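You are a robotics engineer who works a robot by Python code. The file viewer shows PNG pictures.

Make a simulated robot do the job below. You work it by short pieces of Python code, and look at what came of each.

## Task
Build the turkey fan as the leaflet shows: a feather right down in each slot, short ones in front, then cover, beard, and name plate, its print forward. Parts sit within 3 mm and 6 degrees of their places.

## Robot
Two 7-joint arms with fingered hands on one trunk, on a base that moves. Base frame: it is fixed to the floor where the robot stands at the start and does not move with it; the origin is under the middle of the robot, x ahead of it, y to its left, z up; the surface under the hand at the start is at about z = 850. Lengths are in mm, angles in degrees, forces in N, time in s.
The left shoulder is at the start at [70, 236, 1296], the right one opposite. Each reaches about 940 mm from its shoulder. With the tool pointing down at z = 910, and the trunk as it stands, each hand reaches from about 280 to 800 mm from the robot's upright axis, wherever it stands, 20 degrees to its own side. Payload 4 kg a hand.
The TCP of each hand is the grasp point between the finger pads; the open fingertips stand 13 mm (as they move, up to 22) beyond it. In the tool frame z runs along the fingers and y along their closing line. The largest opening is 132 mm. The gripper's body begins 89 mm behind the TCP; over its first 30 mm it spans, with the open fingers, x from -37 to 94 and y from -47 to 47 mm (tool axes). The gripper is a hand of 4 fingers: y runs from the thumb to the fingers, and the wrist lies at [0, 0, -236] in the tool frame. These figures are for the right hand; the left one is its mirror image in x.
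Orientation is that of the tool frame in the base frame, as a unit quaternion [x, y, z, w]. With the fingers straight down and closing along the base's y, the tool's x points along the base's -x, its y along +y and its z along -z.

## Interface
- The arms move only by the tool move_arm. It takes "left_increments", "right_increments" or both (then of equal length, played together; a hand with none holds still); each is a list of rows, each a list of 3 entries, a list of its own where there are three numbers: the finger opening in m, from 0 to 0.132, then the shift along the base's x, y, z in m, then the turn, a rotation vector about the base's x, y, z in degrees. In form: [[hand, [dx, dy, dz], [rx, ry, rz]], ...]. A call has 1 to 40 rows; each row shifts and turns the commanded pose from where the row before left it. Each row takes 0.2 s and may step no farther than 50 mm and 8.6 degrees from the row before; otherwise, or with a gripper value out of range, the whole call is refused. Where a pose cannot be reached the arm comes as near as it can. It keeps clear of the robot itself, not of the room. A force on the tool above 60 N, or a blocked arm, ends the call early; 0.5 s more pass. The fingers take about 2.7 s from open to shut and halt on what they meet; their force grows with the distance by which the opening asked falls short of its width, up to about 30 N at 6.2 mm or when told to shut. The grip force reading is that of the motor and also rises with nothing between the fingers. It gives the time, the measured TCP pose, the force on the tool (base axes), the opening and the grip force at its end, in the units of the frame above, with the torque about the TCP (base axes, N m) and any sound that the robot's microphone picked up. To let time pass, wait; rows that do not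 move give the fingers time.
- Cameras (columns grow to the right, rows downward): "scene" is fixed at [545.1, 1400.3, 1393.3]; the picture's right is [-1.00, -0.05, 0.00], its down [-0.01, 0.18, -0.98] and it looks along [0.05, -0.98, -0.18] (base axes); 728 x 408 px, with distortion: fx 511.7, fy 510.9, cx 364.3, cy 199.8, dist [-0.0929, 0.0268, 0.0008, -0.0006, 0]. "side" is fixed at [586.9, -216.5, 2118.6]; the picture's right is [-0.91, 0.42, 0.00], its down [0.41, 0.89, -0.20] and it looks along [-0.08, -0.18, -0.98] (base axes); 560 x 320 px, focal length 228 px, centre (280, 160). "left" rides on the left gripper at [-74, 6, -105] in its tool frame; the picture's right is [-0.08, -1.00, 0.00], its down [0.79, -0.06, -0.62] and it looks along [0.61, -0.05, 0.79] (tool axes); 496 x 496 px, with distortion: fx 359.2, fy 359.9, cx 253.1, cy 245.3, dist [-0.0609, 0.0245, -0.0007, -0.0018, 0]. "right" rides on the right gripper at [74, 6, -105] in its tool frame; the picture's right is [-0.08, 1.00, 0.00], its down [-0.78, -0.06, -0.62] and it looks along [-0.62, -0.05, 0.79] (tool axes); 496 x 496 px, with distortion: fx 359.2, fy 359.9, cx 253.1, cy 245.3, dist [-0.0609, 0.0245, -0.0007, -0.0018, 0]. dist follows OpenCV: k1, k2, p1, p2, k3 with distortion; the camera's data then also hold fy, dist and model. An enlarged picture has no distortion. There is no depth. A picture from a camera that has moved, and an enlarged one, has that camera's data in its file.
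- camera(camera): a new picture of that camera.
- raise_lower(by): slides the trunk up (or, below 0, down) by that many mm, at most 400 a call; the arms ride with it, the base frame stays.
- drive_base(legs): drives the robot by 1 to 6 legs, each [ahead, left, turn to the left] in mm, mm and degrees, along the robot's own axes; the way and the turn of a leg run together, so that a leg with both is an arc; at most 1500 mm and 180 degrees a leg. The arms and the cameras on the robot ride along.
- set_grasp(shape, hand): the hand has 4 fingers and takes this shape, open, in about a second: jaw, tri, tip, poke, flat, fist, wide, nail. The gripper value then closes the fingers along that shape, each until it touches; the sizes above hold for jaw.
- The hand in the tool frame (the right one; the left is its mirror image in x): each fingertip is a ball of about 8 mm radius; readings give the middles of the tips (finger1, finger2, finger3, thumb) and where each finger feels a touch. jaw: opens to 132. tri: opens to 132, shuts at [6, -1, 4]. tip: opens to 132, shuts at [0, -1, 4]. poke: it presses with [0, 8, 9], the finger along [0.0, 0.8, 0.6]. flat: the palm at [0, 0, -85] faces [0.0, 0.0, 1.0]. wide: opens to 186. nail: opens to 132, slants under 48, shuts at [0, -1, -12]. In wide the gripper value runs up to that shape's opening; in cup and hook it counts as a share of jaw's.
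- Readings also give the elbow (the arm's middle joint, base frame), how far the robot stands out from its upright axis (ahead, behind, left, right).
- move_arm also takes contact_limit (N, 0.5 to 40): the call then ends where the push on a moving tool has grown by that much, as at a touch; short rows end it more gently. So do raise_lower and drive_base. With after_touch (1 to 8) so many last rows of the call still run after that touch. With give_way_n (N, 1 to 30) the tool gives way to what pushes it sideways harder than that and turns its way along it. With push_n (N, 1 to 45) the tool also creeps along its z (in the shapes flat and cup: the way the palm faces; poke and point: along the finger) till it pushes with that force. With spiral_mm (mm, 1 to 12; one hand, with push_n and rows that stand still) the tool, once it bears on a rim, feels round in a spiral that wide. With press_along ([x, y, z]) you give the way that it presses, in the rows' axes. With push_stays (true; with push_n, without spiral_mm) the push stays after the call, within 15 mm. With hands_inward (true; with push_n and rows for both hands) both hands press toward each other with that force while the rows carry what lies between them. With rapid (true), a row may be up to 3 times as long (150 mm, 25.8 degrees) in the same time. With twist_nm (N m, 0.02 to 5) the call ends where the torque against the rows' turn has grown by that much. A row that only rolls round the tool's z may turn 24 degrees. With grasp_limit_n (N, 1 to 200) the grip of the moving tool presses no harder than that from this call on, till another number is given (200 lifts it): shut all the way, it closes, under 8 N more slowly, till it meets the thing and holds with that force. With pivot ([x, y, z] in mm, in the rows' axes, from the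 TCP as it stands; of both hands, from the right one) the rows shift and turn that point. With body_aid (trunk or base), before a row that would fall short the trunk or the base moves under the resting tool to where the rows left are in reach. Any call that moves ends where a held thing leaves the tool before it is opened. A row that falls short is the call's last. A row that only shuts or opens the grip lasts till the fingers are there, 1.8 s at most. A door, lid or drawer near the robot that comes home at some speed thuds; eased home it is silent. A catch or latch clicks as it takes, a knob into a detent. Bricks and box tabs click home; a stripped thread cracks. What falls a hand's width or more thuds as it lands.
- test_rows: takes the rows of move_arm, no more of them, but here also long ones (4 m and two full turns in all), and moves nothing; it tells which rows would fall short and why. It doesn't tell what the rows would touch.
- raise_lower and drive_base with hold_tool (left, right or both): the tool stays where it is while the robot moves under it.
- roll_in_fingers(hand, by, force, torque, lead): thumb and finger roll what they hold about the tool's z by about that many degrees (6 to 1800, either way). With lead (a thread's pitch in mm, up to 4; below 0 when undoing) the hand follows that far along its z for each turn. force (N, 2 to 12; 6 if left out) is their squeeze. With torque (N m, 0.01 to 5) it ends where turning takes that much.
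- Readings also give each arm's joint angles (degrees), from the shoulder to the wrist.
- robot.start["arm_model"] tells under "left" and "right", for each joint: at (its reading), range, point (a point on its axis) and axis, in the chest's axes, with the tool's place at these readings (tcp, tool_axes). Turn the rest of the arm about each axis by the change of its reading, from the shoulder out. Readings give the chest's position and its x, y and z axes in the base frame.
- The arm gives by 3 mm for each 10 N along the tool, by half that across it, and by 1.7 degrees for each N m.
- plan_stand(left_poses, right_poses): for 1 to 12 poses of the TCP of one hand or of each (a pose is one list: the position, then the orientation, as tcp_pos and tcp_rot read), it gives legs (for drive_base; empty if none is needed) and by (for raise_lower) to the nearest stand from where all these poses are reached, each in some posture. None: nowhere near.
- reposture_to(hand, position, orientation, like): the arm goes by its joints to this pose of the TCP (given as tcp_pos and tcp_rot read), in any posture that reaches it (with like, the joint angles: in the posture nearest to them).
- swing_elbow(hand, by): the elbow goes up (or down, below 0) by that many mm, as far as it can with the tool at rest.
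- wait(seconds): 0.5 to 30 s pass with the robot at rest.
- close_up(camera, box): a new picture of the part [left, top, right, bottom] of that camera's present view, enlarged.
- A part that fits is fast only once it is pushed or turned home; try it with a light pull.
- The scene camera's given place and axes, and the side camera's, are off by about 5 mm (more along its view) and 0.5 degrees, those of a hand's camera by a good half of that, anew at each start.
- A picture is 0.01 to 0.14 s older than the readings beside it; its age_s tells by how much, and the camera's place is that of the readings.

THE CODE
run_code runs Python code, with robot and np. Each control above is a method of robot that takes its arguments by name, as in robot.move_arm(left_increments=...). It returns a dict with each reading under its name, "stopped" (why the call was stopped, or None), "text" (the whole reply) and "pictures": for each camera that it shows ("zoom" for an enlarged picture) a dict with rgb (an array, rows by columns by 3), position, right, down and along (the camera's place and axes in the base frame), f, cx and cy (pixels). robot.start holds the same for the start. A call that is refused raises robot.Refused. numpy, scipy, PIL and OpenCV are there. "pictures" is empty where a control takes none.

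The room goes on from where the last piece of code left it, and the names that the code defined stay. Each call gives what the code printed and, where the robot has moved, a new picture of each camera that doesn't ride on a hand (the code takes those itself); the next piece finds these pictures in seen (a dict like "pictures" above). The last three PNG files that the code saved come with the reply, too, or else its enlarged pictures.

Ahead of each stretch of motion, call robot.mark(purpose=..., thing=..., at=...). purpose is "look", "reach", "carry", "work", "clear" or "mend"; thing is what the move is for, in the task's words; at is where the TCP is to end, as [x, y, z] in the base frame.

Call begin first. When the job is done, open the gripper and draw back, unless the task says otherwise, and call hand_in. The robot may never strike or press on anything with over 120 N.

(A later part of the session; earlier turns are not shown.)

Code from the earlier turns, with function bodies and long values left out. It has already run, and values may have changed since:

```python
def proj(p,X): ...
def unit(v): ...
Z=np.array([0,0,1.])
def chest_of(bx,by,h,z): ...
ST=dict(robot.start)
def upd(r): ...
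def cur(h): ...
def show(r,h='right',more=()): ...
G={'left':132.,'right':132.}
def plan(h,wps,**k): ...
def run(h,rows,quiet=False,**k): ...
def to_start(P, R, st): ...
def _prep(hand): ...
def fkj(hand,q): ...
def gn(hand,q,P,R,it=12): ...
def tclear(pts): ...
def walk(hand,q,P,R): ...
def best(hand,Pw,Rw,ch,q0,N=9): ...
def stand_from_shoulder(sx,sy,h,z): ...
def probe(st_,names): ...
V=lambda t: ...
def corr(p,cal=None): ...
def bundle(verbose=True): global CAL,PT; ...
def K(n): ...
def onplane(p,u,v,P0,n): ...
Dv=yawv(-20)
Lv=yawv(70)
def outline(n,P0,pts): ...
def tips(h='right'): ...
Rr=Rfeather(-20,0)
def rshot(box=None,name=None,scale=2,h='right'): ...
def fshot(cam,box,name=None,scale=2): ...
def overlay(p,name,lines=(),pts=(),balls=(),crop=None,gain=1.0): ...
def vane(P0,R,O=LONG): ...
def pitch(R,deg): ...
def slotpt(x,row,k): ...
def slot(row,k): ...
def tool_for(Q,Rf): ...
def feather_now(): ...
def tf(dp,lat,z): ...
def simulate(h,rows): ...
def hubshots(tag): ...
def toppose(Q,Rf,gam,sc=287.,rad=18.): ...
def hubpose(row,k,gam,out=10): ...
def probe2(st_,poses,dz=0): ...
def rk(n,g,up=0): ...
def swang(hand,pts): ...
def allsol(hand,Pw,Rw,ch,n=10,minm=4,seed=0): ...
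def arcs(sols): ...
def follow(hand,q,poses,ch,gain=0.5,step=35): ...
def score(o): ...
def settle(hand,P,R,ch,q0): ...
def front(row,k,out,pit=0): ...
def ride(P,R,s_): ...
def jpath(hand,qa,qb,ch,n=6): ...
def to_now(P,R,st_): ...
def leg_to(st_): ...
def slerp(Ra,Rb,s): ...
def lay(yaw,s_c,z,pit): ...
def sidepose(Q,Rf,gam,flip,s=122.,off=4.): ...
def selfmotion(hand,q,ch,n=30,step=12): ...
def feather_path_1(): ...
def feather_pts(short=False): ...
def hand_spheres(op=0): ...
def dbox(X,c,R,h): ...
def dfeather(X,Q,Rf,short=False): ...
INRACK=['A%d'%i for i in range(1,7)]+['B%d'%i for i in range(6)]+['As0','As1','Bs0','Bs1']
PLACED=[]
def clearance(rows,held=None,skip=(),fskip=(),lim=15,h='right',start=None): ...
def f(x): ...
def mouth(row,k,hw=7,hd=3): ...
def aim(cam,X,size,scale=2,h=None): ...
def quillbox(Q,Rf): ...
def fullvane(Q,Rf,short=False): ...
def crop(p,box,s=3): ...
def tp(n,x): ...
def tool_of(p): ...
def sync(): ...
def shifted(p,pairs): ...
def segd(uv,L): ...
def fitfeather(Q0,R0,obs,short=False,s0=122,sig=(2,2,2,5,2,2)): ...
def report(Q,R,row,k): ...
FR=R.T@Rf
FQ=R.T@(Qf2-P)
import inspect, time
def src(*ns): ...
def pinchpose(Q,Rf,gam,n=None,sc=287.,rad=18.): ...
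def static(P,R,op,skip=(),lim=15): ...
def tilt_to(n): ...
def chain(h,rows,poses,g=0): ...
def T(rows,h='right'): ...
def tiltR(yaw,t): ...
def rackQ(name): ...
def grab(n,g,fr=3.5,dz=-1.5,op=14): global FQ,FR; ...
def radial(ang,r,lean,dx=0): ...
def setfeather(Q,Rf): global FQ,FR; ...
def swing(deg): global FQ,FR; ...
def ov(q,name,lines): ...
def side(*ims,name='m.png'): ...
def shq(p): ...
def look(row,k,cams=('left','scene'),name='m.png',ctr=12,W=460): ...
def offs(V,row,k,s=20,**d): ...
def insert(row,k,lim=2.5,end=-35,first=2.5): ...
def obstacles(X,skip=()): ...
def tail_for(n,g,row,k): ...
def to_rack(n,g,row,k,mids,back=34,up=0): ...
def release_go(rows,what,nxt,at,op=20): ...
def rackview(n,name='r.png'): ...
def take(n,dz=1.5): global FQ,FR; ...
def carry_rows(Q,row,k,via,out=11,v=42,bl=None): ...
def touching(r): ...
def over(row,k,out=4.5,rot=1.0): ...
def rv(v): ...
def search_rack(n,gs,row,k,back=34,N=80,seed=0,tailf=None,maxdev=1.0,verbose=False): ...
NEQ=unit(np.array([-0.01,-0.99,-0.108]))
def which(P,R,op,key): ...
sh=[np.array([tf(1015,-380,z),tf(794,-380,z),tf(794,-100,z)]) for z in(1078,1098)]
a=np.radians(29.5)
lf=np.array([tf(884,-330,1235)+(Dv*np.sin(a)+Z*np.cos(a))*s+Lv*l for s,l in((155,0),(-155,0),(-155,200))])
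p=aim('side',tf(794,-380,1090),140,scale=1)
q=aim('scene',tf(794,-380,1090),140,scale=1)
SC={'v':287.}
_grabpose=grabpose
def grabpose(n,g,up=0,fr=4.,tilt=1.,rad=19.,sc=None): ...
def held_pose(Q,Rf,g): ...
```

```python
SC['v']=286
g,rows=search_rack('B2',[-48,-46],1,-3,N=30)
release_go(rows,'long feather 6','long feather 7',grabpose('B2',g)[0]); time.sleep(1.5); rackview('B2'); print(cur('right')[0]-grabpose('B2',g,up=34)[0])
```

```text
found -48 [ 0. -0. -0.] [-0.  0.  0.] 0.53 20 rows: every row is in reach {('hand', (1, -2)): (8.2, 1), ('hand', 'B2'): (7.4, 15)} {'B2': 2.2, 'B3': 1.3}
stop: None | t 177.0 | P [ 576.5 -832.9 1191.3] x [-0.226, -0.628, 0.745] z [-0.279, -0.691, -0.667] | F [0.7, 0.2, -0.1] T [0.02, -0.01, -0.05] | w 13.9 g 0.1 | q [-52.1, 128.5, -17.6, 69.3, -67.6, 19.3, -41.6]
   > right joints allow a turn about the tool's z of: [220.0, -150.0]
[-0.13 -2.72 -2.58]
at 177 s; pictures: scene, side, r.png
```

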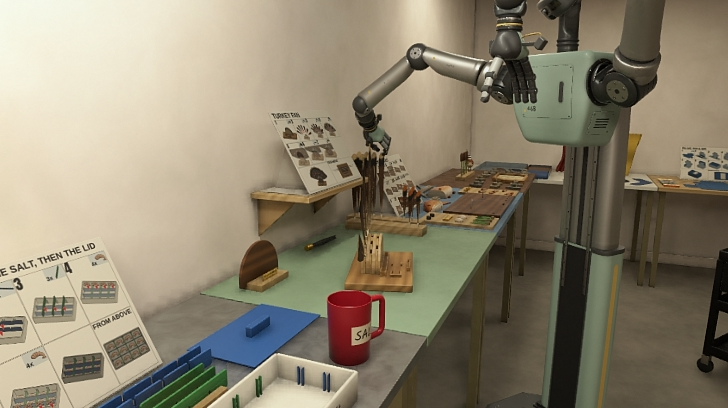

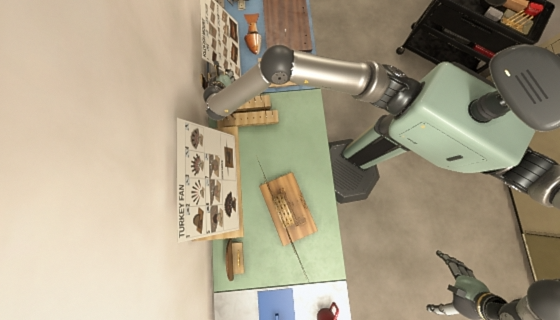

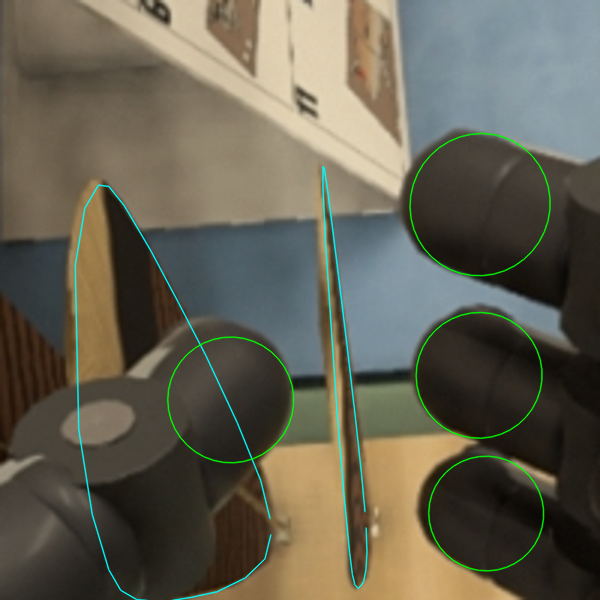

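```python
r=grab('B2',g,fr=3); Q=take('B2')
def carry_rows(Q,row,k,via,out=11,v=42,bl=None,pit=0,lim=16,dx=0):
    M_,R_=front(row,k,out,pit)
    wps=[(*tool_for(Q+Z*20,Rr),0,14),(*tool_for(Q+Z*44,Rr),0,20)]+[(*tool_for(*x),0) for x in via]+[(*tool_for(M_+slot(row,k)[1][:,2]*dx,R_),0,20)]
    rows=plan('right',wps,v=v,w=7,acc=9,blend=bl or [8,10]+[70]*(len(via)-1)+[30])
    c=clearance(rows[2:],held=(FQ,FR,False),lim=lim,start=(*simulate('right',rows)[1],0)); t=T(chain('right',rows,[tool_for(*front(row,k,-28))])); print(c,t)
    return rows,('every' in t)
def rad2(ang,r,lean,dx=0,pit=0): Q_,R_=radial(ang,r,lean,dx); return Q_,pitch(R_,-pit)
via=[(Q+Z*62+Lv*130-Dv*72,Rr),rad2(-72,190,-40,-40,-2),rad2(-67,125,-62,-10,-3)]
rows,ok=carry_rows(Q,1,-3,via,out=10,pit=-2,lim=25)
```

```text
{('hand', 'B2'): (2.2, 2), ('hand', 'B3'): (1.3, 4)}
stop: None | t 179.7 | P [ 578.1 -828.4 1160.1] x [-0.232, -0.628, 0.743] z [-0.276, -0.69, -0.669] | F [0.0, 0.8, 0.2] T [0.02, -0.01, -0.04] | w 0.0 g 7.8 | q [-57.7, 127.6, -14.1, 68.2, -65.6, 18.6, -38.7]
   > right_touch: [[23.2, -0.3, 4.5], [0.2, 0.2, 5.1], [-22.4, 0.9, 4.7], [-0.4, -1.2, 3.4]]
   > right joints allow a turn about the tool's z of: [220.0, -160.0]
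{('hand', 'B3'): (15.1, 1), ('feather', 'rackB'): (-4.2, 1), ('hand', 'shelf'): (11.8, 18), ('feather', 'hub'): (9.0, 18), ('hand', 'leaflet'): (21.1, 18), ('feather', (1, -2)): (24.0, 18)} 21 rows: every row is in reach
at 180 s; pictures: scene, side
```

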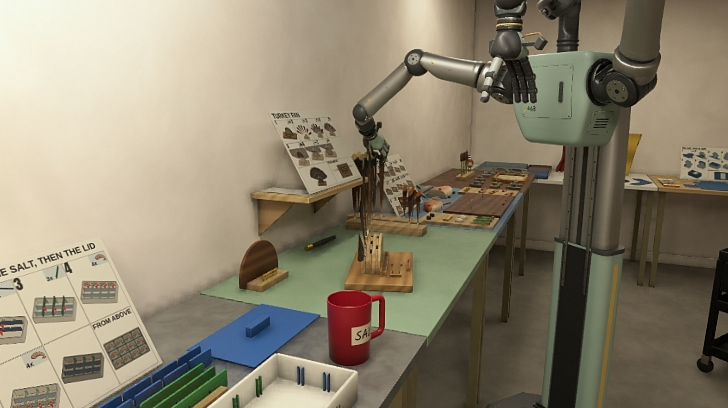

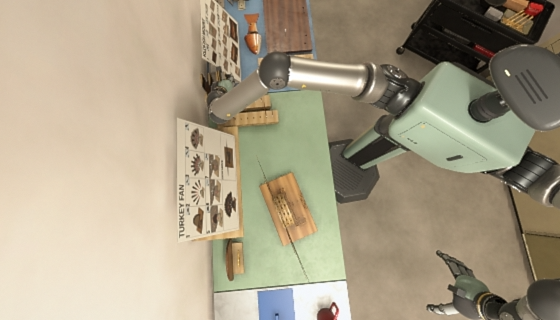

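```python
robot.mark(purpose='carry',thing='long feather 7',at=[float(x) for x in tool_for(*front(1,-3,-25))[0]])
run('right',rows); time.sleep(2); VW=look(1,-3,cams=('left','side','right'),W=440,ctr=14)
```

```text
stop: None | t 184.0 | P [ 581.8 -533.8 1069.6] x [-0.079, -0.945, -0.316] z [-0.08, 0.322, -0.943] | F [0.1, -0.3, -0.4] T [-0.05, 0.05, -0.01] | w 0.0 g 7.9 | q [-20.0, 101.5, -11.7, 87.7, -51.2, 30.1, -51.6]
   > right_touch: [[22.9, 0.2, 4.7], [0.0, 0.1, 3.9], [-22.6, 0.3, 5.6], [-0.2, -1.5, 4.2]]
   > right joints allow a turn about the tool's z of: [230.0, -180.0]
  quill in slot frame: out 9.0 right -0.9 back -0.0 | roll -0.4, about y 1.81, about z 0.35
  x offsets [   0  440  880 1320] px/mm [np.float64(5.0), np.float64(5.6), np.float64(6.7)]
at 184 s; pictures: scene, side, m.png
```

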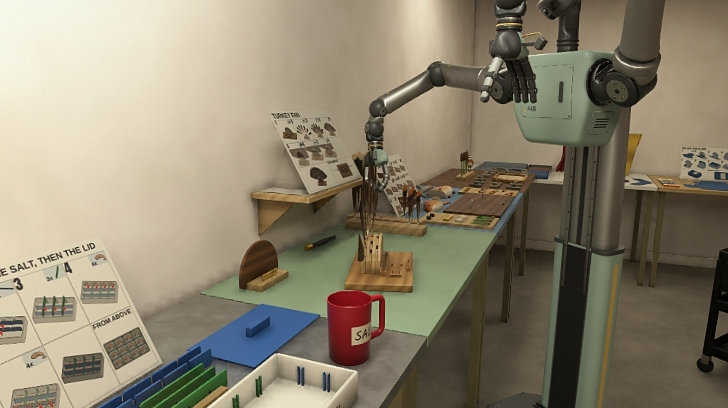

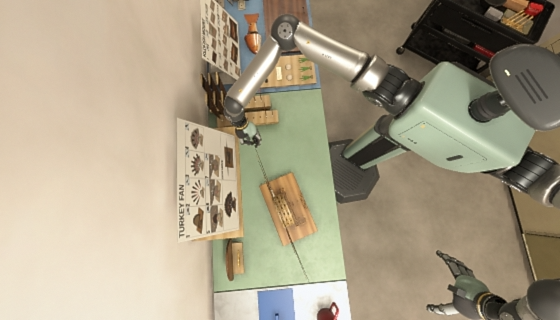

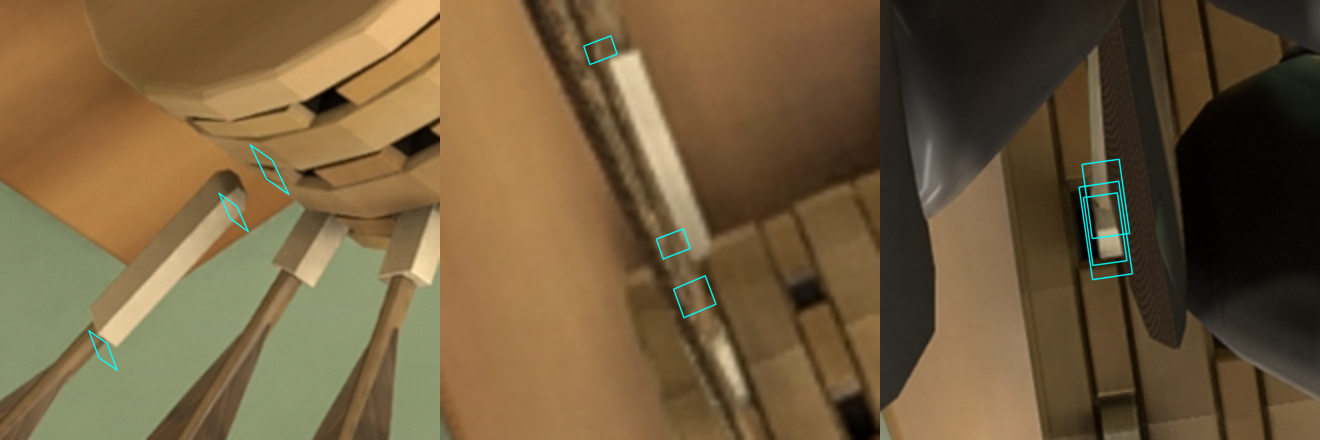

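```python
offs(VW,1,-3,s=30,left=(-1,-23),side=(21,-4),right=(18,0)); print(FR[:,2].round(3))
over(1,-3,4.5,rot=0.15); time.sleep(2); VW=look(1,-3,cams=('left','side','right'),W=440,ctr=10); print(static(*cur('right'),0,lim=25))
```

```text
offset [-2.3  0.8 -3.1] res [-0.6  1.  -0.1  1.4  0.5 -0.9]
  quill in slot frame: out 6.6 right -0.2 back -3.1 | roll -0.4, about y 1.22, about z 0.21
[-0.02 -0.99 -0.1 ]
  quill in slot frame: out 2.3 right -1.5 back 1.3 | roll -0.4, about y 1.36, about z 0.27
  x offsets [   0  440  880 1320] px/mm [np.float64(5.0), np.float64(5.6), np.float64(6.7)]
{'shelf': 8.0, 'leaflet': 17.7}
at 185 s; pictures: scene, side, m.png
```

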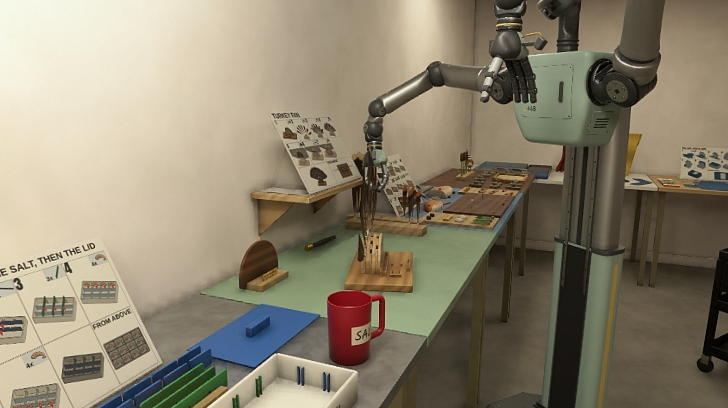

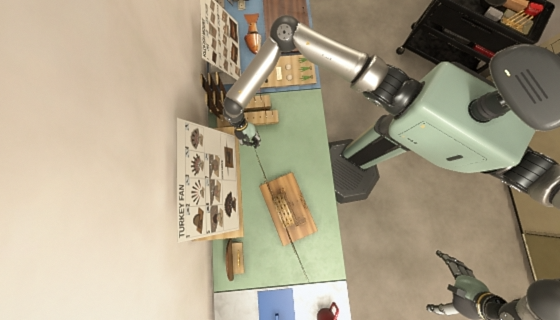

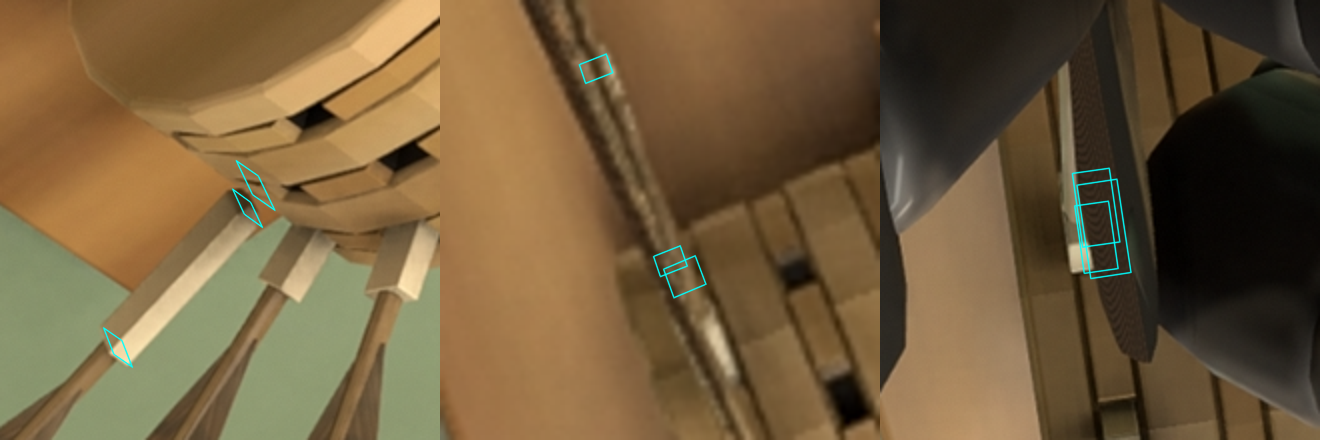

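```python
Q,Rf=feather_now(); setfeather(Q+Rf@[0.3,-0.7,0.1],Rf); report(*feather_now(),1,-3)
r=insert(1,-3,lim=5,end=-32,first=2.5); time.sleep(1.5); VW=look(1,-3,cams=('left','right'),W=400,ctr=8); print(static(*cur('right'),14,lim=25))
```

```text
quill in slot frame: out 2.6 right -2.2 back 1.4 | roll -0.4, about y 1.36, about z 0.27
stop: stopped in row 10 (right hand): the force on the tool changed by as much as was asked; the commanded pose now lies on the row's line, as far along as the tool got | t 187.6 | P [ 585.4 -505.2 1054.6] x [-0.08, -0.946, -0.314] z [-0.077, 0.319, -0.944] | F [0.0, -1.1, 0.7] T [-0.05, -0.01, 0.03] | w 0.0 g 8.1 | q [-34.6, 103.2, 0.0, 89.2, -46.1, 28.7, -46.3]
   > right_touch: [[22.8, -0.4, 5.3], [0.0, -0.8, 3.7], [-22.5, 1.5, 4.5], [0.4, -2.0, 3.9]]
   > right joints allow a turn about the tool's z of: [220.0, -180.0]
   > stopped in row 10 (right hand): the force on the tool changed by as much as was asked; the commanded pose now lies on the row's line, as far along as the tool got
  quill in slot frame: out -28.1 right 1.5 back -0.6 | roll -0.3, about y 1.28, about z 0.16
  quill in slot frame: out -28.1 right 1.5 back -0.6 | roll -0.3, about y 1.28, about z 0.16
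  x offsets [  0 400 800] px/mm [np.float64(5.0), np.float64(3.6)]
{'shelf': 14.5}
at 188 s; pictures: scene, side, m.png
```

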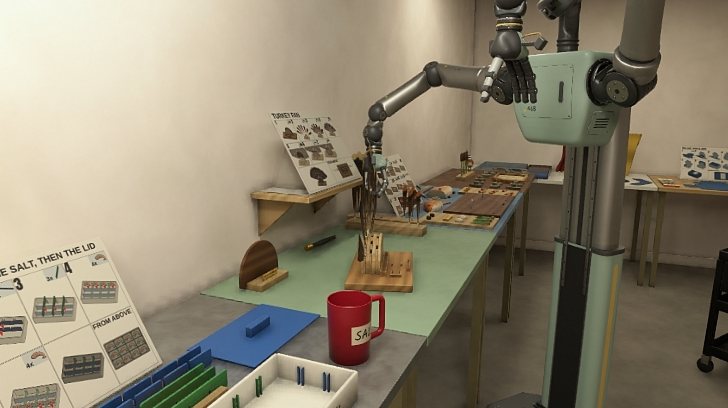

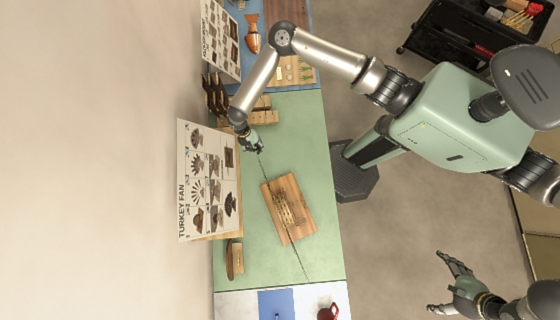

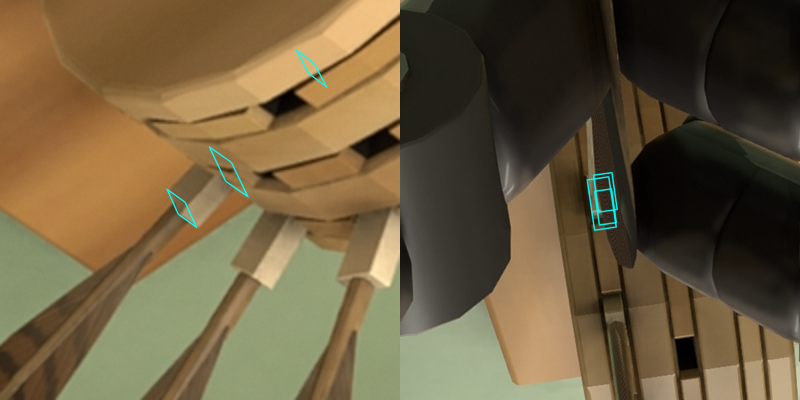

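```python
PLACED.append((1,-3)); SC['v']=287
print(ST['stands out'],ST['robot x, y, heading'],ST['chest position'],ST['trunk travel left (down, up)'])
for k in (-2.5,-1.5,-.5,.5,2.5):
    for g in ((-45,-35,-25,-10) if k<0 else (20,30,38,45)):
        d={}
        for o,op in ((10,0),(-8,0),(-26,0),(-26,12)):
            for key,v in static(*held_pose(*front(2,k,o),g),op,lim=20,skip=tuple(INRACK[:0])).items(): d[key]=min(d.get(key,99),v)
        print(k,g,d)
```

```text
[567.0, 288.0, 467.0, 678.0] [-44.3, -235.5, 30.1] [-42.9, -235.1, 1460.0] [-940.0, 0.0]
-2.5 -45 {(1, -2): 3.8}
-2.5 -35 {(1, -2): 10.1}
-2.5 -25 {(1, -2): 16.0}
-2.5 -10 {(1, -2): 18.9}
-1.5 -45 {(1, -1): 3.8}
-1.5 -35 {(1, -1): 10.1}
-1.5 -25 {(1, -1): 16.0}
-1.5 -10 {(1, -1): 18.9}
-0.5 -45 {(1, 0): 3.8}
-0.5 -35 {(1, 0): 10.1}
-0.5 -25 {(1, 0): 16.0}
-0.5 -10 {(1, 0): 18.9}
0.5 20 {(1, 0): 17.7}
0.5 30 {(1, 0): 12.9}
0.5 38 {(1, 0): 7.8}
0.5 45 {(1, 0): 3.4}
2.5 20 {(1, 2): 17.7}
2.5 30 {(1, 2): 12.9}
2.5 38 {(1, 2): 7.8}
2.5 45 {(1, 2): 3.4}
at 188 s; pictures: none, as the robot has not moved
```

```python
t0=time.time()
seeds=[np.array(s,float) for s in ([5,110,-45,70,-55,35,-60],[105,35,-112,70,-65,30,-12])]
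def marg(P,R,ch):
    return max(settle('right',P,R,ch,s)[0] for s in seeds)
items=[('B3',-25),('B5',-10),('B5',10),('A4',35),('A6',35),('A6',10)]; sl=[(-2.5,-25),(-1.5,-10),(-.5,10),(.5,35),(1.5,35),(2.5,35)]
print(items,sl)
for h in (10,30,50):
  for dep in (110,170):
    for lat in (-380,-280,-180,-80):
        b=tf(dep,lat,0); ch=chest_of(b[0],b[1],h,1456)
        print(h,dep,lat,b[:2].round(0),[round(marg(*grabpose(n,g,up=25),ch)) for n,g in items],[round(marg(*held_pose(*front(2,k,10),g),ch)) for k,g in sl])
  if time.time()-t0>200: break
print(time.time()-t0, np.array([-44.3,-235.5,0])@Dv,np.array([-44.3,-235.5,0])@Lv)
```

```text
[('B3', -25), ('B5', -10), ('B5', 10), ('A4', 35), ('A6', 35), ('A6', 10)] [(-2.5, -25), (-1.5, -10), (-0.5, 10), (0.5, 35), (1.5, 35), (2.5, 35)]
10 110 -380 [ -27. -395.] [-9, -9, 7, 24, 22, 11] [31, 28, 21, -5, -9, -9]
10 110 -280 [   8. -301.] [6, 2, 4, 30, 6, 11] [26, 24, 28, 20, -9, -9]
10 110 -180 [  42. -207.] [12, 0, -9, 28, -9, 10] [23, 20, 24, 31, -9, -9]
10 110 -80 [  76. -113.] [13, -9, -9, 9, -9, -9] [35, 26, 17, 28, 7, -9]
10 170 -380 [  30. -415.] [3, 6, 16, 40, 21, 14] [32, 29, 24, -1, -9, -9]
10 170 -280 [  64. -321.] [10, 11, 20, 40, 26, 19] [27, 25, 29, 21, -9, -9]
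10 170 -180 [  98. -227.] [16, 15, 16, 38, 23, 22] [33, 23, 25, 32, -9, -9]
10 170 -80 [ 132. -133.] [21, 11, -9, 37, -9, 23] [36, 21, 18, 24, 6, -9]
30 110 -380 [ -27. -395.] [17, 22, 31, 34, 41, 29] [23, 23, 23, 28, -9, -9]
30 110 -280 [   8. -301.] [21, 27, 33, 32, 40, 31] [35, 27, 18, 27, -3, -9]
30 110 -180 [  42. -207.] [25, 29, 10, 36, 17, 35] [32, 24, 23, 22, 21, -9]
30 110 -80 [  76. -113.] [30, 2, -9, 14, -9, 19] [29, 23, 17, 17, 21, -9]
30 170 -380 [  30. -415.] [17, 22, 29, 29, 36, 29] [26, 24, 25, 30, -9, -9]
30 170 -280 [  64. -321.] [19, 25, 31, 25, 34, 28] [23, 16, 19, 28, -2, -9]
30 170 -180 [  98. -227.] [23, 29, 35, 27, 38, 28] [27, 13, 12, 22, 20, -9]
30 170 -80 [ 132. -133.] [26, 32, -9, 31, -7, 34] [22, 14, 5, 8, 24, -9]
50 110 -380 [ -27. -395.] [21, 29, 31, 14, 28, 26] [28, 24, 28, 20, -9, -9]
50 110 -280 [   8. -301.] [21, 32, 24, 17, 31, 27] [18, 20, 20, 27, 16, -9]
50 110 -180 [  42. -207.] [23, 21, -9, 18, -9, 32] [13, 8, 14, 16, 14, -9]
50 110 -80 [  76. -113.] [27, -9, -9, -9, -9, -9] [12, -9, 7, 7, 17, 10]
50 170 -380 [  30. -415.] [15, 20, 19, 5, 16, 18] [19, 13, 23, 22, 6, -9]
50 170 -280 [  64. -321.] [13, 21, 23, 6, 20, 16] [12, 8, 10, 21, 18, -9]
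50 170 -180 [  98. -227.] [15, 26, 10, 15, 15, 19] [8, 3, 2, 7, 17, -9]
50 170 -80 [ 132. -133.] [20, -9, -9, -9, -9, 16] [9, -9, 1, -9, 15, 13]
34.23693871498108 38.917360652379244 -236.44910454440853
at 188 s; pictures: none, as the robot has not moved
```

```python
PL0=list(PLACED); PLACED+= [(2,-2.5),(2,-1.5),(2,-.5),(2,.5),(2,1.5)]
print([static(*held_pose(*front(2,2.5,o),35),op,lim=30) for o,op in((10,0),(-26,14))]); PLACED[:]=PL0
ST1=(88.,-228.,31.,1456); g=-10
Pg,Rg=grabpose('B3',g,fr=3.2); P0,R0=sync(); G['right']=14
Pp,Rp=to_now(Pg+Z*62-Dv*5,Rg,ST1); print(Pp,leg_to(ST1))
wps=[(P0-R0[:,2]*36-Dv*2,R0,14,22),(P0-R0[:,2]*110-Dv*30,slerp(R0,Rp,.3),14),(Pp,Rp,14)]
rows=plan('right',wps,v=45,w=8,blend=[17,100]); print(clearance(rows,lim=25))
print(T(chain('right',rows,[to_now(*x,ST1) for x in [(Pg,Rg),(Pg+Z*44,Rg),(Pg+Z*50-Dv*100,Rg),held_pose(*radial(-60,170,-35,-50),g),held_pose(*front(2,-2.5,10),g),held_pose(*front(2,-2.5,-27),g)]])))
print([static(Pp+(Pg+Z*62-Pp)*s,Rp,14,lim=45) for s in (0,.5,1)])
```

```text
[{(1, 2): 25.6}, {(1, 2): 10.7}]
[ 459.38 -869.03 1230.17] [117.74828360172859, -60.7885085100018, 0.8999999999999986]
{('hand', 'shelf'): (13.3, 1), ('hand', 'leaflet'): (22.7, 2), ('hand', (1, -3)): (-1.8, 1)}
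20 rows: every row is in reach
[{}, {}, {'B3': 38.7, 'B4': 42.4}]
at 188 s; pictures: scene, side
```

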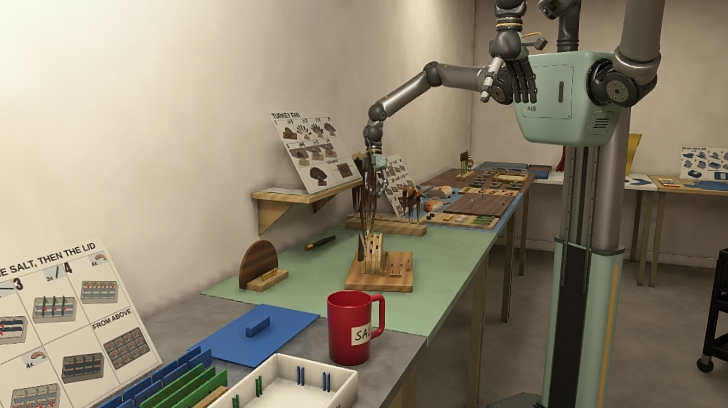

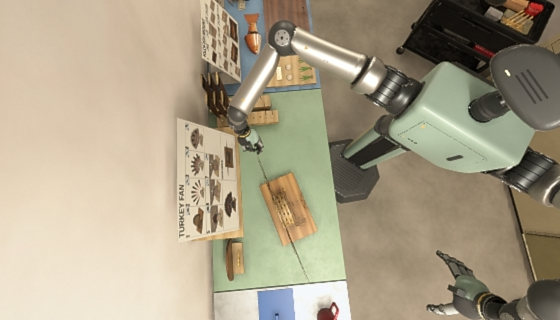

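```python
G['right']=20
wps=[(P0-R0[:,2]*40,R0,20,22),(P0-R0[:,2]*110-Dv*30,slerp(R0,Rp,.3),16),(Pp,Rp,14)]
rows=plan('right',wps,v=45,w=8,blend=[12,100]); print(clearance(rows,lim=25),T(rows))
release_go(rows,'long feather 7','long feather 8',Pg)
def drive(st_,**k):
    r=upd(robot.drive_base(legs=[leg_to(st_)],**k)); show(r); print('  base',ST['robot x, y, heading'],ST['chest position']); return r
r=drive(ST1); time.sleep(1.5); rackview('B3'); print(cur('right')[0]-grabpose('B3',g,up=62)[0])
```

```text
{('hand', 'shelf'): (11.0, 2), ('hand', 'leaflet'): (20.1, 2), ('hand', (1, -3)): (1.4, 1)} 14 rows: every row is in reach
stop: None | t 192.4 | P [ 459.9 -868.8 1230.2] x [-0.348, -0.921, 0.175] z [-0.087, -0.154, -0.984] | F [0.1, 0.7, -0.2] T [0.01, 0.03, 0.01] | w 16.0 g 0.1 | q [14.3, 127.9, -65.9, 83.2, -54.0, 33.5, -61.2]
   > right joints allow a turn about the tool's z of: [240.0, -180.0]
stop: None | t 194.3 | P [ 607.9 -854.3 1229.6] x [-0.335, -0.926, 0.177] z [-0.088, -0.156, -0.984] | F [-0.6, -0.8, 0.1] T [0.01, 0.02, 0.02] | w 16.0 g 0.0 | q [14.4, 128.0, -65.9, 83.3, -54.0, 33.5, -61.2]
  base [86.1, -225.5, 30.8] [94.1, -229.2, 1459.9]
[ 1.14  1.86 -1.07]
at 194 s; pictures: scene, side, r.png
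```

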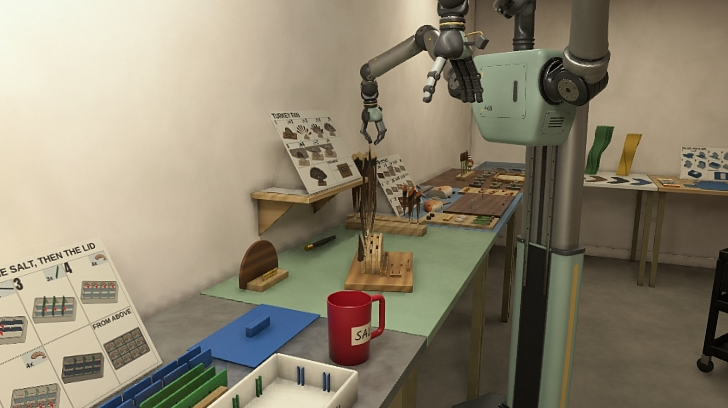

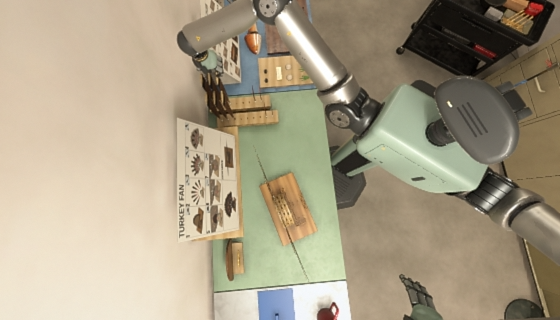

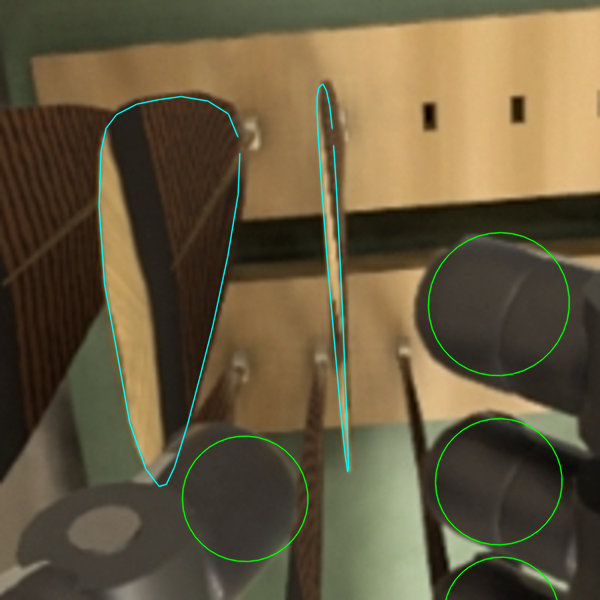

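```python
NEQ=unit(np.array([-0.012,-0.99,-0.105]))
r=grab('B3',g,fr=4); Q=take('B3')
def at(depth,lat,z): return tf(depth,lat,z)
via=[(at(775,-585,908),Rr),(at(735,-440,915),Rr),rad2(-66,185,-28,-62),rad2(-56,118,-52,-34)]
rows,ok=carry_rows(Q,2,-2.5,via,out=9,lim=30,dx=-1)
```

```text
{('hand', 'B3'): (1.2, 5), ('hand', 'B4'): (2.9, 6)}
stop: None | t 197.1 | P [ 602.5 -855.5 1167.6] x [-0.341, -0.924, 0.172] z [-0.077, -0.155, -0.985] | F [0.3, 0.1, 0.5] T [-0.05, 0.0, 0.0] | w 0.0 g 8.2 | q [16.7, 122.0, -70.2, 83.1, -49.6, 28.1, -58.3]
   > right_touch: [[22.8, 2.3, 5.0], [-0.6, 1.2, 5.7], [-22.5, 0.6, 4.5], [0.1, -1.3, 4.1]]
   > right joints allow a turn about the tool's z of: [250.0, -180.0]
{('hand', 'B4'): (20.9, 1), ('feather', 'rackB'): (-1.9, 1), ('feather', 'A4'): (26.9, 2), ('feather', 'rackA'): (26.3, 5), ('feather', 'hub'): (8.0, 18), ('feather', (1, -2)): (17.5, 18), ('feather', (1, -3)): (17.5, 18)} 21 rows: every row is in reach
at 197 s; pictures: scene, side
```

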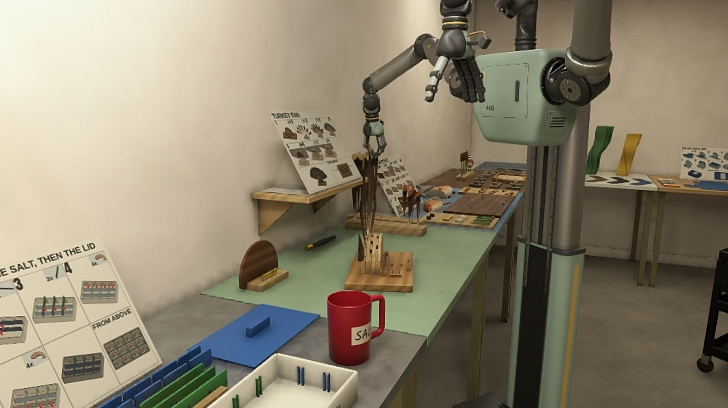

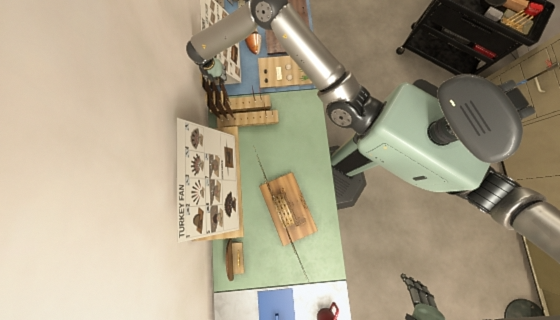

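```python
robot.mark(purpose='carry',thing='long feather 8',at=[float(x) for x in tool_for(*front(2,-2.5,-25))[0]])
def look(row,k,cams=('left','scene'),name='m.png',ctr=12,W=460,extra=()):
    sync(); Q,Rf=feather_now(); M_,R_=slot(row,k); ims=[]; V={}
    for cam in cams:
        X=M_+R_[:,0]*ctr; p=aim(cam,X,{'left':83,'right':120,'scene':121,'side':94}[cam],scale=1); u,v=proj(shq(p),X)[0]
        mmpp=np.linalg.norm(X-p['position'])/p['f']; s=max(1,int(round(mmpp*W/75))); hw=W//(2*s); u=int(u); v=int(v)
        V[cam]=shq(crop(p,(u-hw,v-hw,u+hw,v+hw),s)); ims.append(ov(V[cam],None,[mouth(row,k)]+[mouth(*e) for e in extra]+quillbox(Q,Rf)[:2]))
    side(*ims,name=name); report(Q,Rf,row,k); print('  x offsets',np.cumsum([0]+[i.shape[1] for i in ims]), 'px/mm',[round(float(V[c]['f']/np.linalg.norm(M_-V[c]['position'])),1) for c in cams]); return V
run('right',rows); time.sleep(2); VW=look(2,-2.5,cams=('left','side','right'),W=440,ctr=10,extra=[(2,-.5),(3,-.5),(3,-1.5)])
```

```text
stop: None | t 201.6 | P [ 572.4 -509.1 1128.9] x [-0.042, -0.707, -0.706] z [-0.079, 0.707, -0.703] | F [0.3, -0.8, -0.8] T [0.0, -0.01, 0.0] | w 0.0 g 7.6 | q [46.1, 117.7, -88.8, 109.2, -27.3, 48.2, -54.6]
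   > right_touch: [[23.0, 0.3, 4.0], [0.0, 1.2, 4.8], [-23.4, 0.9, 4.7], [-0.5, -1.0, 3.9]]
   > right joints allow a turn about the tool's z of: [240.0, -130.0]
  quill in slot frame: out 10.4 right 1.6 back -4.8 | roll 0.1, about y -0.16, about z -0.15
  x offsets [   0  440  880 1320] px/mm [5.4, 5.7, 6.6]
at 202 s; pictures: scene, side, m.png
```

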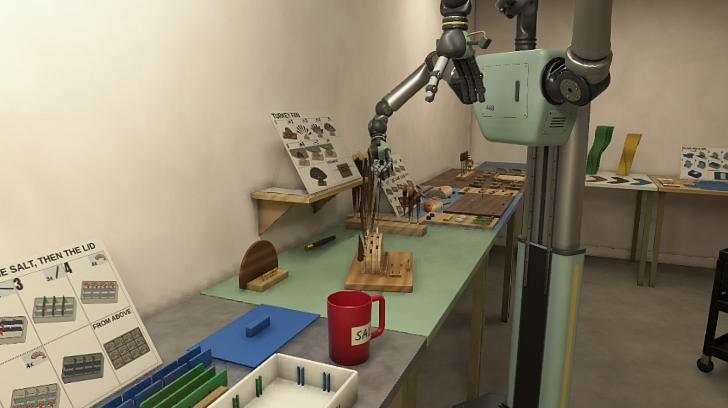

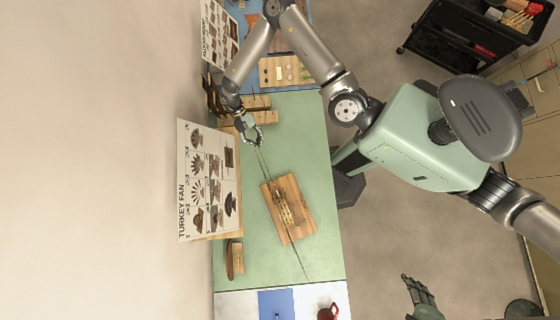

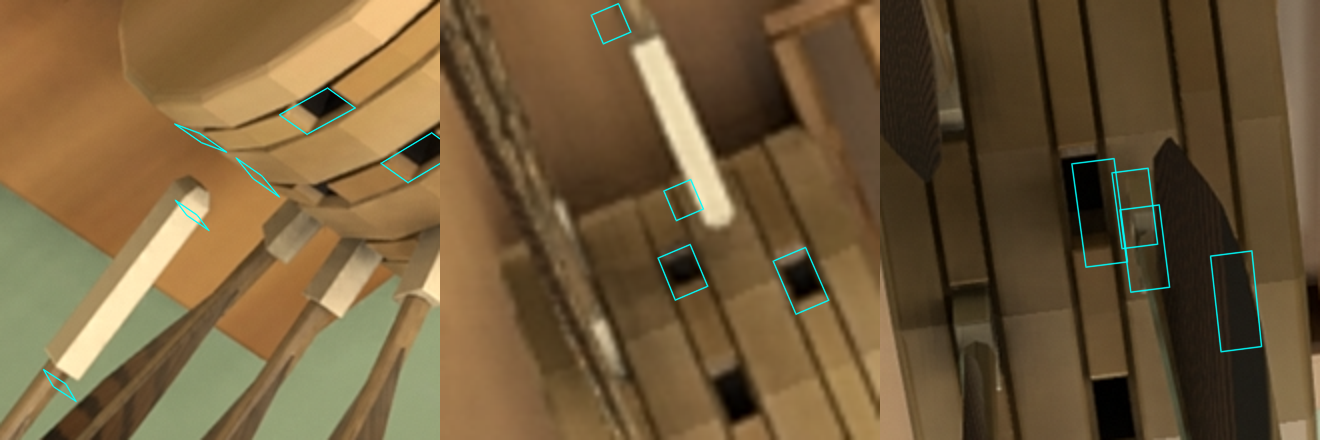

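```python
offs(VW,2,-2.5,s=30,left=(3,-22),side=(29,4),right=(23,11)); print(FR[:,2].round(3))
over(2,-2.5,5); time.sleep(2); VW=look(2,-2.5,cams=('left','side','right'),W=440,ctr=10)
```

```text
offset [-3.  -1.8 -3.2] res [-1.   0.4 -0.6  1.3  0.4 -0.4]
  quill in slot frame: out 7.4 right -0.2 back -8.1 | roll 0.1, about y -0.78, about z 0.19
[-0.01 -0.99 -0.1 ]
  quill in slot frame: out 4.3 right -0.4 back 3.0 | roll 0.3, about y -0.02, about z 0.32
  x offsets [   0  440  880 1320] px/mm [5.4, 5.7, 6.6]
at 203 s; pictures: scene, side, m.png
```

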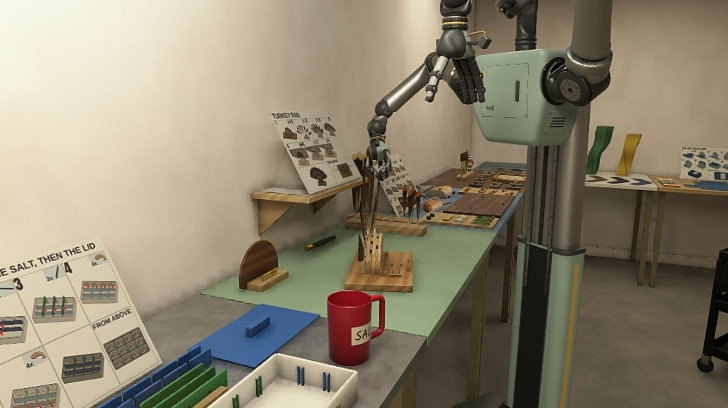

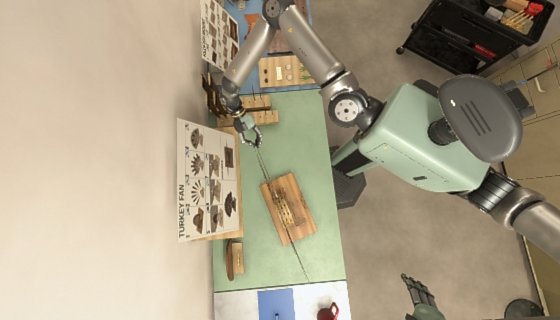

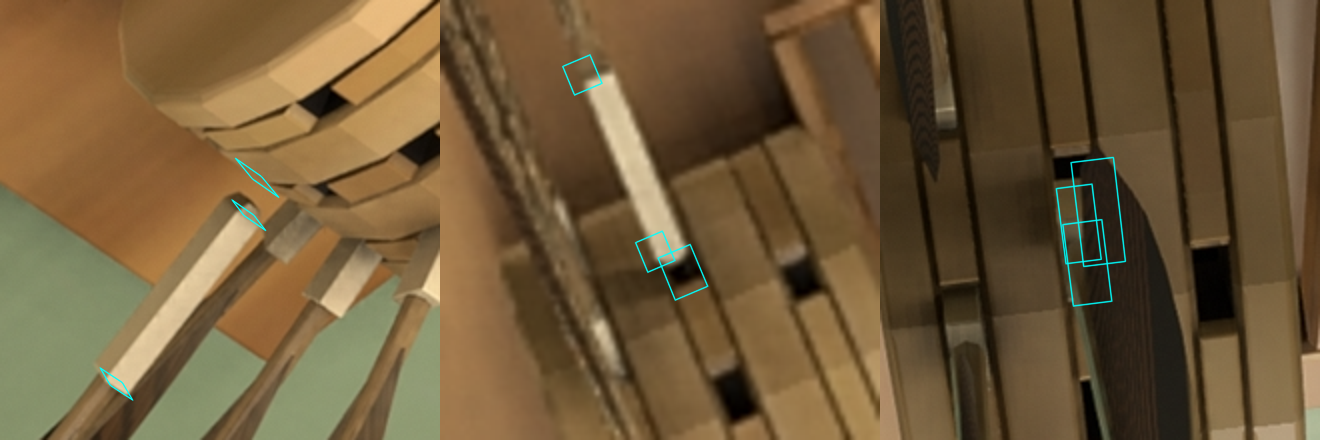

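```python
offs(VW,2,-2.5,s=20,left=(-4,-3),side=(11,-10),right=(18,9)); print(FR[:,2].round(3))
r=insert(2,-2.5,lim=5,end=-32,first=2.5); time.sleep(1.5); VW=look(2,-2.5,cams=('left','side'),W=400,ctr=8)
```

```text
offset [ 0.5 -1.  -2. ] res [-1.   0.2 -0.   1.  -0.3 -0.3]
  quill in slot frame: out 4.8 right -1.5 back 1.0 | roll 0.3, about y -0.40, about z 0.53
[-0.01 -1.   -0.09]
stop: stopped in row 10 (right hand): the force on the tool changed by as much as was asked; the commanded pose now lies on the row's line, as far along as the tool got | t 205.7 | P [ 576.8 -481.6 1106.8] x [-0.041, -0.705, -0.708] z [-0.064, 0.709, -0.702] | F [0.3, -2.4, 1.3] T [0.0, 0.03, -0.04] | w 0.0 g 7.8 | q [48.4, 114.4, -91.0, 110.6, -25.4, 43.1, -52.2]
   > right_touch: [[22.3, 0.3, 3.9], [0.0, 1.5, 3.5], [-23.2, 0.5, 4.4], [-0.9, -0.4, 4.1]]
   > right joints allow a turn about the tool's z of: [240.0, -130.0]
   > stopped in row 10 (right hand): the force on the tool changed by as much as was asked; the commanded pose now lies on the row's line, as far along as the tool got
  quill in slot frame: out -27.5 right -0.3 back 0.1 | roll 0.1, about y -0.37, about z 0.37
  quill in slot frame: out -27.5 right -0.3 back 0.1 | roll 0.1, about y -0.37, about z 0.37
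  x offsets [  0 400 800] px/mm [5.4, 5.7]
at 206 s; pictures: scene, side, m.png
```

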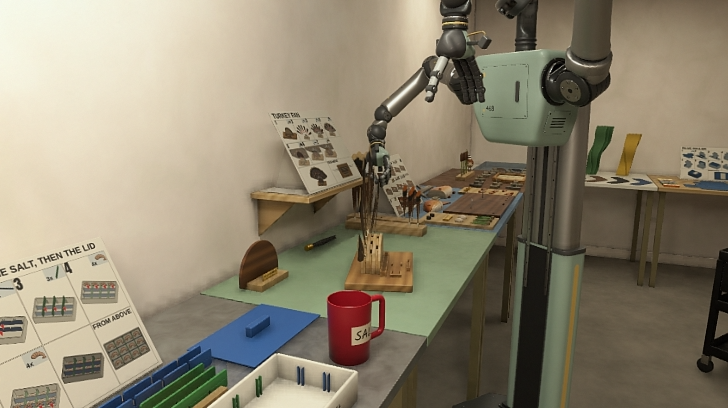

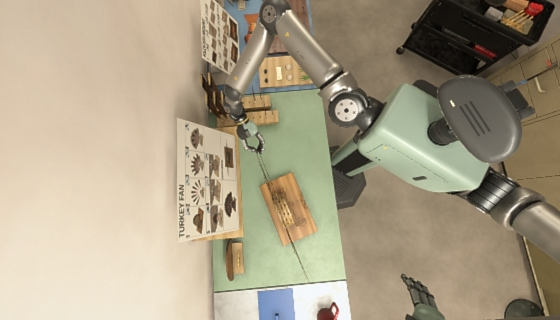

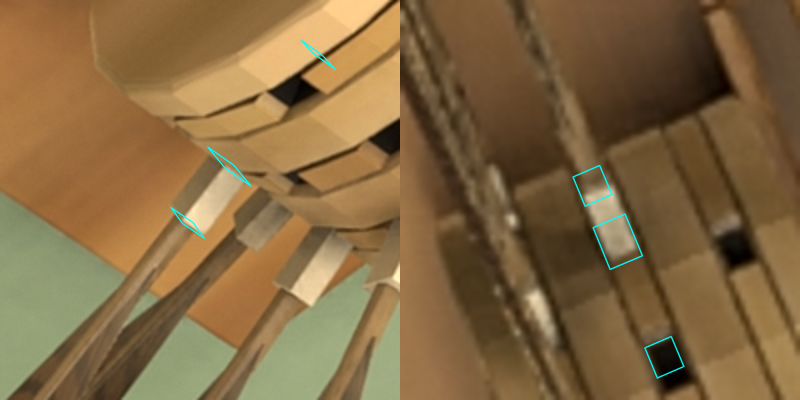

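```python
PLACED.append((2,-2.5)); NEQ=unit(np.array([-0.01,-0.99,-0.097]))
g,rows=search_rack('B4',[-8,-3],2,-1.5,N=40,back=42)
if rows is not None:
    release_go(rows,'long feather 8','long feather 9',grabpose('B4',g)[0]); time.sleep(1.5); rackview('B4'); print(cur('right')[0]-grabpose('B4',g,up=34)[0])
```

```text
found -8 [ 0. -0. -0.] [-0.  0.  0.] 0.53 18 rows: every row is in reach {('hand', (2, -2.5)): (6.2, 1)} {'B4': 2.2, 'B5': 2.4}
stop: None | t 210.3 | P [ 637.8 -867.6 1202.6] x [-0.34, -0.93, 0.138] z [-0.072, -0.121, -0.99] | F [-0.3, -0.3, -0.2] T [0.01, -0.02, 0.0] | w 15.8 g 0.1 | q [6.5, 121.1, -62.8, 72.3, -50.4, 38.5, -61.7]
   > right joints allow a turn about the tool's z of: [250.0, -190.0]
[-0.47  1.04 -0.41]
at 210 s; pictures: scene, side, r.png
```

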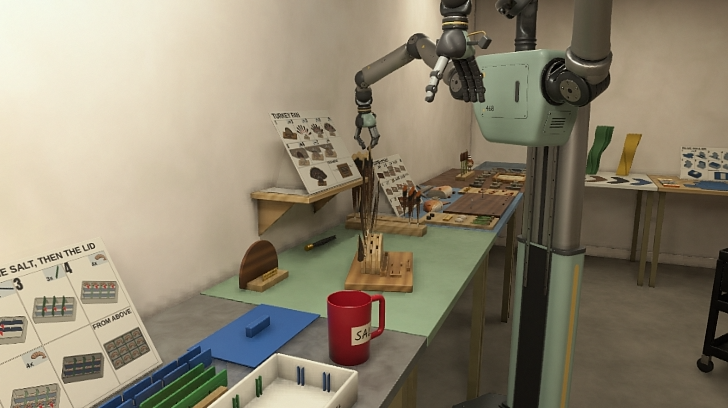

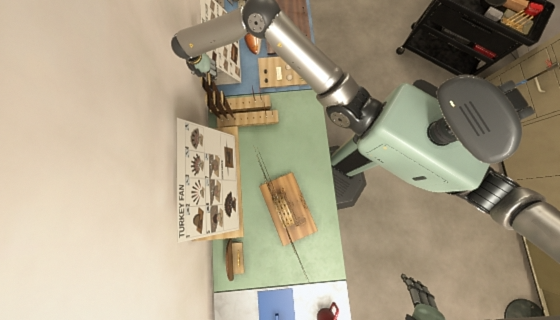

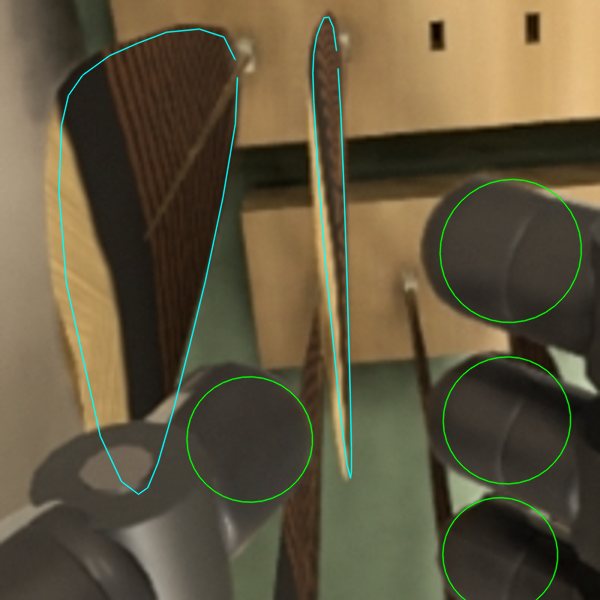

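```python
def carry_rows(Q,row,k,via,out=11,v=42,bl=None,pit=0,lim=22,dx=0,mn=13):
    M_,R_=front(row,k,out,pit)
    wps=[(*tool_for(Q+Z*20,Rr),0,14),(*tool_for(Q+Z*44,Rr),0,20)]+[(*tool_for(*x),0) for x in via]+[(*tool_for(M_+slot(row,k)[1][:,2]*dx,R_),0,20)]
    rows=plan('right',wps,v=v,w=7,acc=9,blend=bl or [8,10]+[70]*(len(via)-1)+[30])
    c=clearance(rows[2:],held=(FQ,FR,False),lim=lim,start=(*simulate('right',rows)[1],0)); t=T(chain('right',rows,[tool_for(*front(row,k,-28))])); print(c,t)
    bad=[key for key,v in c.items() if v[0]<(7 if key[1]=='hub' or key[0]=='hand' else mn) and v[1]>1]
    if bad: print('BAD',bad)
    return rows,('every' in t and not bad)
r=grab('B4',g,fr=3); Q=take('B4')
via=[(at(775,-585,908),Rr),(at(728,-440,920),Rr),rad2(-52,175,-18,-62),rad2(-35,118,-31,-34)]
rows,ok=carry_rows(Q,2,-1.5,via,out=9,dx=0)
if ok and touching(r)==4:
    robot.mark(purpose='carry',thing='long feather 9',at=[float(x) for x in tool_for(*front(2,-1.5,-25))[0]])
    run('right',rows); time.sleep(2); VW=look(2,-1.5,cams=('left','side','right'),W=440,ctr=12)
```

```text
{('hand', 'B4'): (2.2, 3), ('hand', 'B5'): (2.4, 4)}
stop: None | t 213.2 | P [ 641.2 -869.6 1166.5] x [-0.34, -0.93, 0.138] z [-0.072, -0.121, -0.99] | F [-0.4, 0.8, 0.8] T [-0.04, 0.0, 0.0] | w 0.0 g 8.0 | q [6.4, 117.3, -63.5, 71.2, -48.6, 36.0, -60.7]
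   > right_touch: [[23.0, 2.4, 5.4], [0.4, 1.6, 5.2], [-23.4, 2.0, 4.8], [-0.4, -0.2, 4.8]]
   > right joints allow a turn about the tool's z of: [250.0, -190.0]
{('hand', 'B5'): (19.0, 1), ('feather', 'rackB'): (0.8, 1), ('feather', 'hub'): (8.0, 19), ('feather', (1, -1)): (16.5, 19), ('feather', (1, -2)): (16.5, 19)} 22 rows: every row is in reach
stop: None | t 217.9 | P [ 578.7 -398.  1232.1] x [-0.059, -0.906, -0.42] z [-0.077, 0.424, -0.903] | F [-0.5, -0.1, 0.4] T [-0.01, -0.02, 0.01] | w 0.0 g 8.2 | q [37.4, 118.1, -43.5, 131.1, -52.2, 31.3, -23.7]
   > right_touch: [[23.3, 1.6, 3.7], [0.4, 2.3, 4.8], [-23.4, 2.1, 3.5], [0.5, 0.5, 3.9]]
   > right joints allow a turn about the tool's z of: [190.0, -150.0]
  quill in slot frame: out 10.4 right 1.8 back -0.4 | roll -0.4, about y 0.17, about z -0.31
  x offsets [   0  440  880 1320] px/mm [5.6, 5.8, 6.6]
at 218 s; pictures: scene, side, m.png
```

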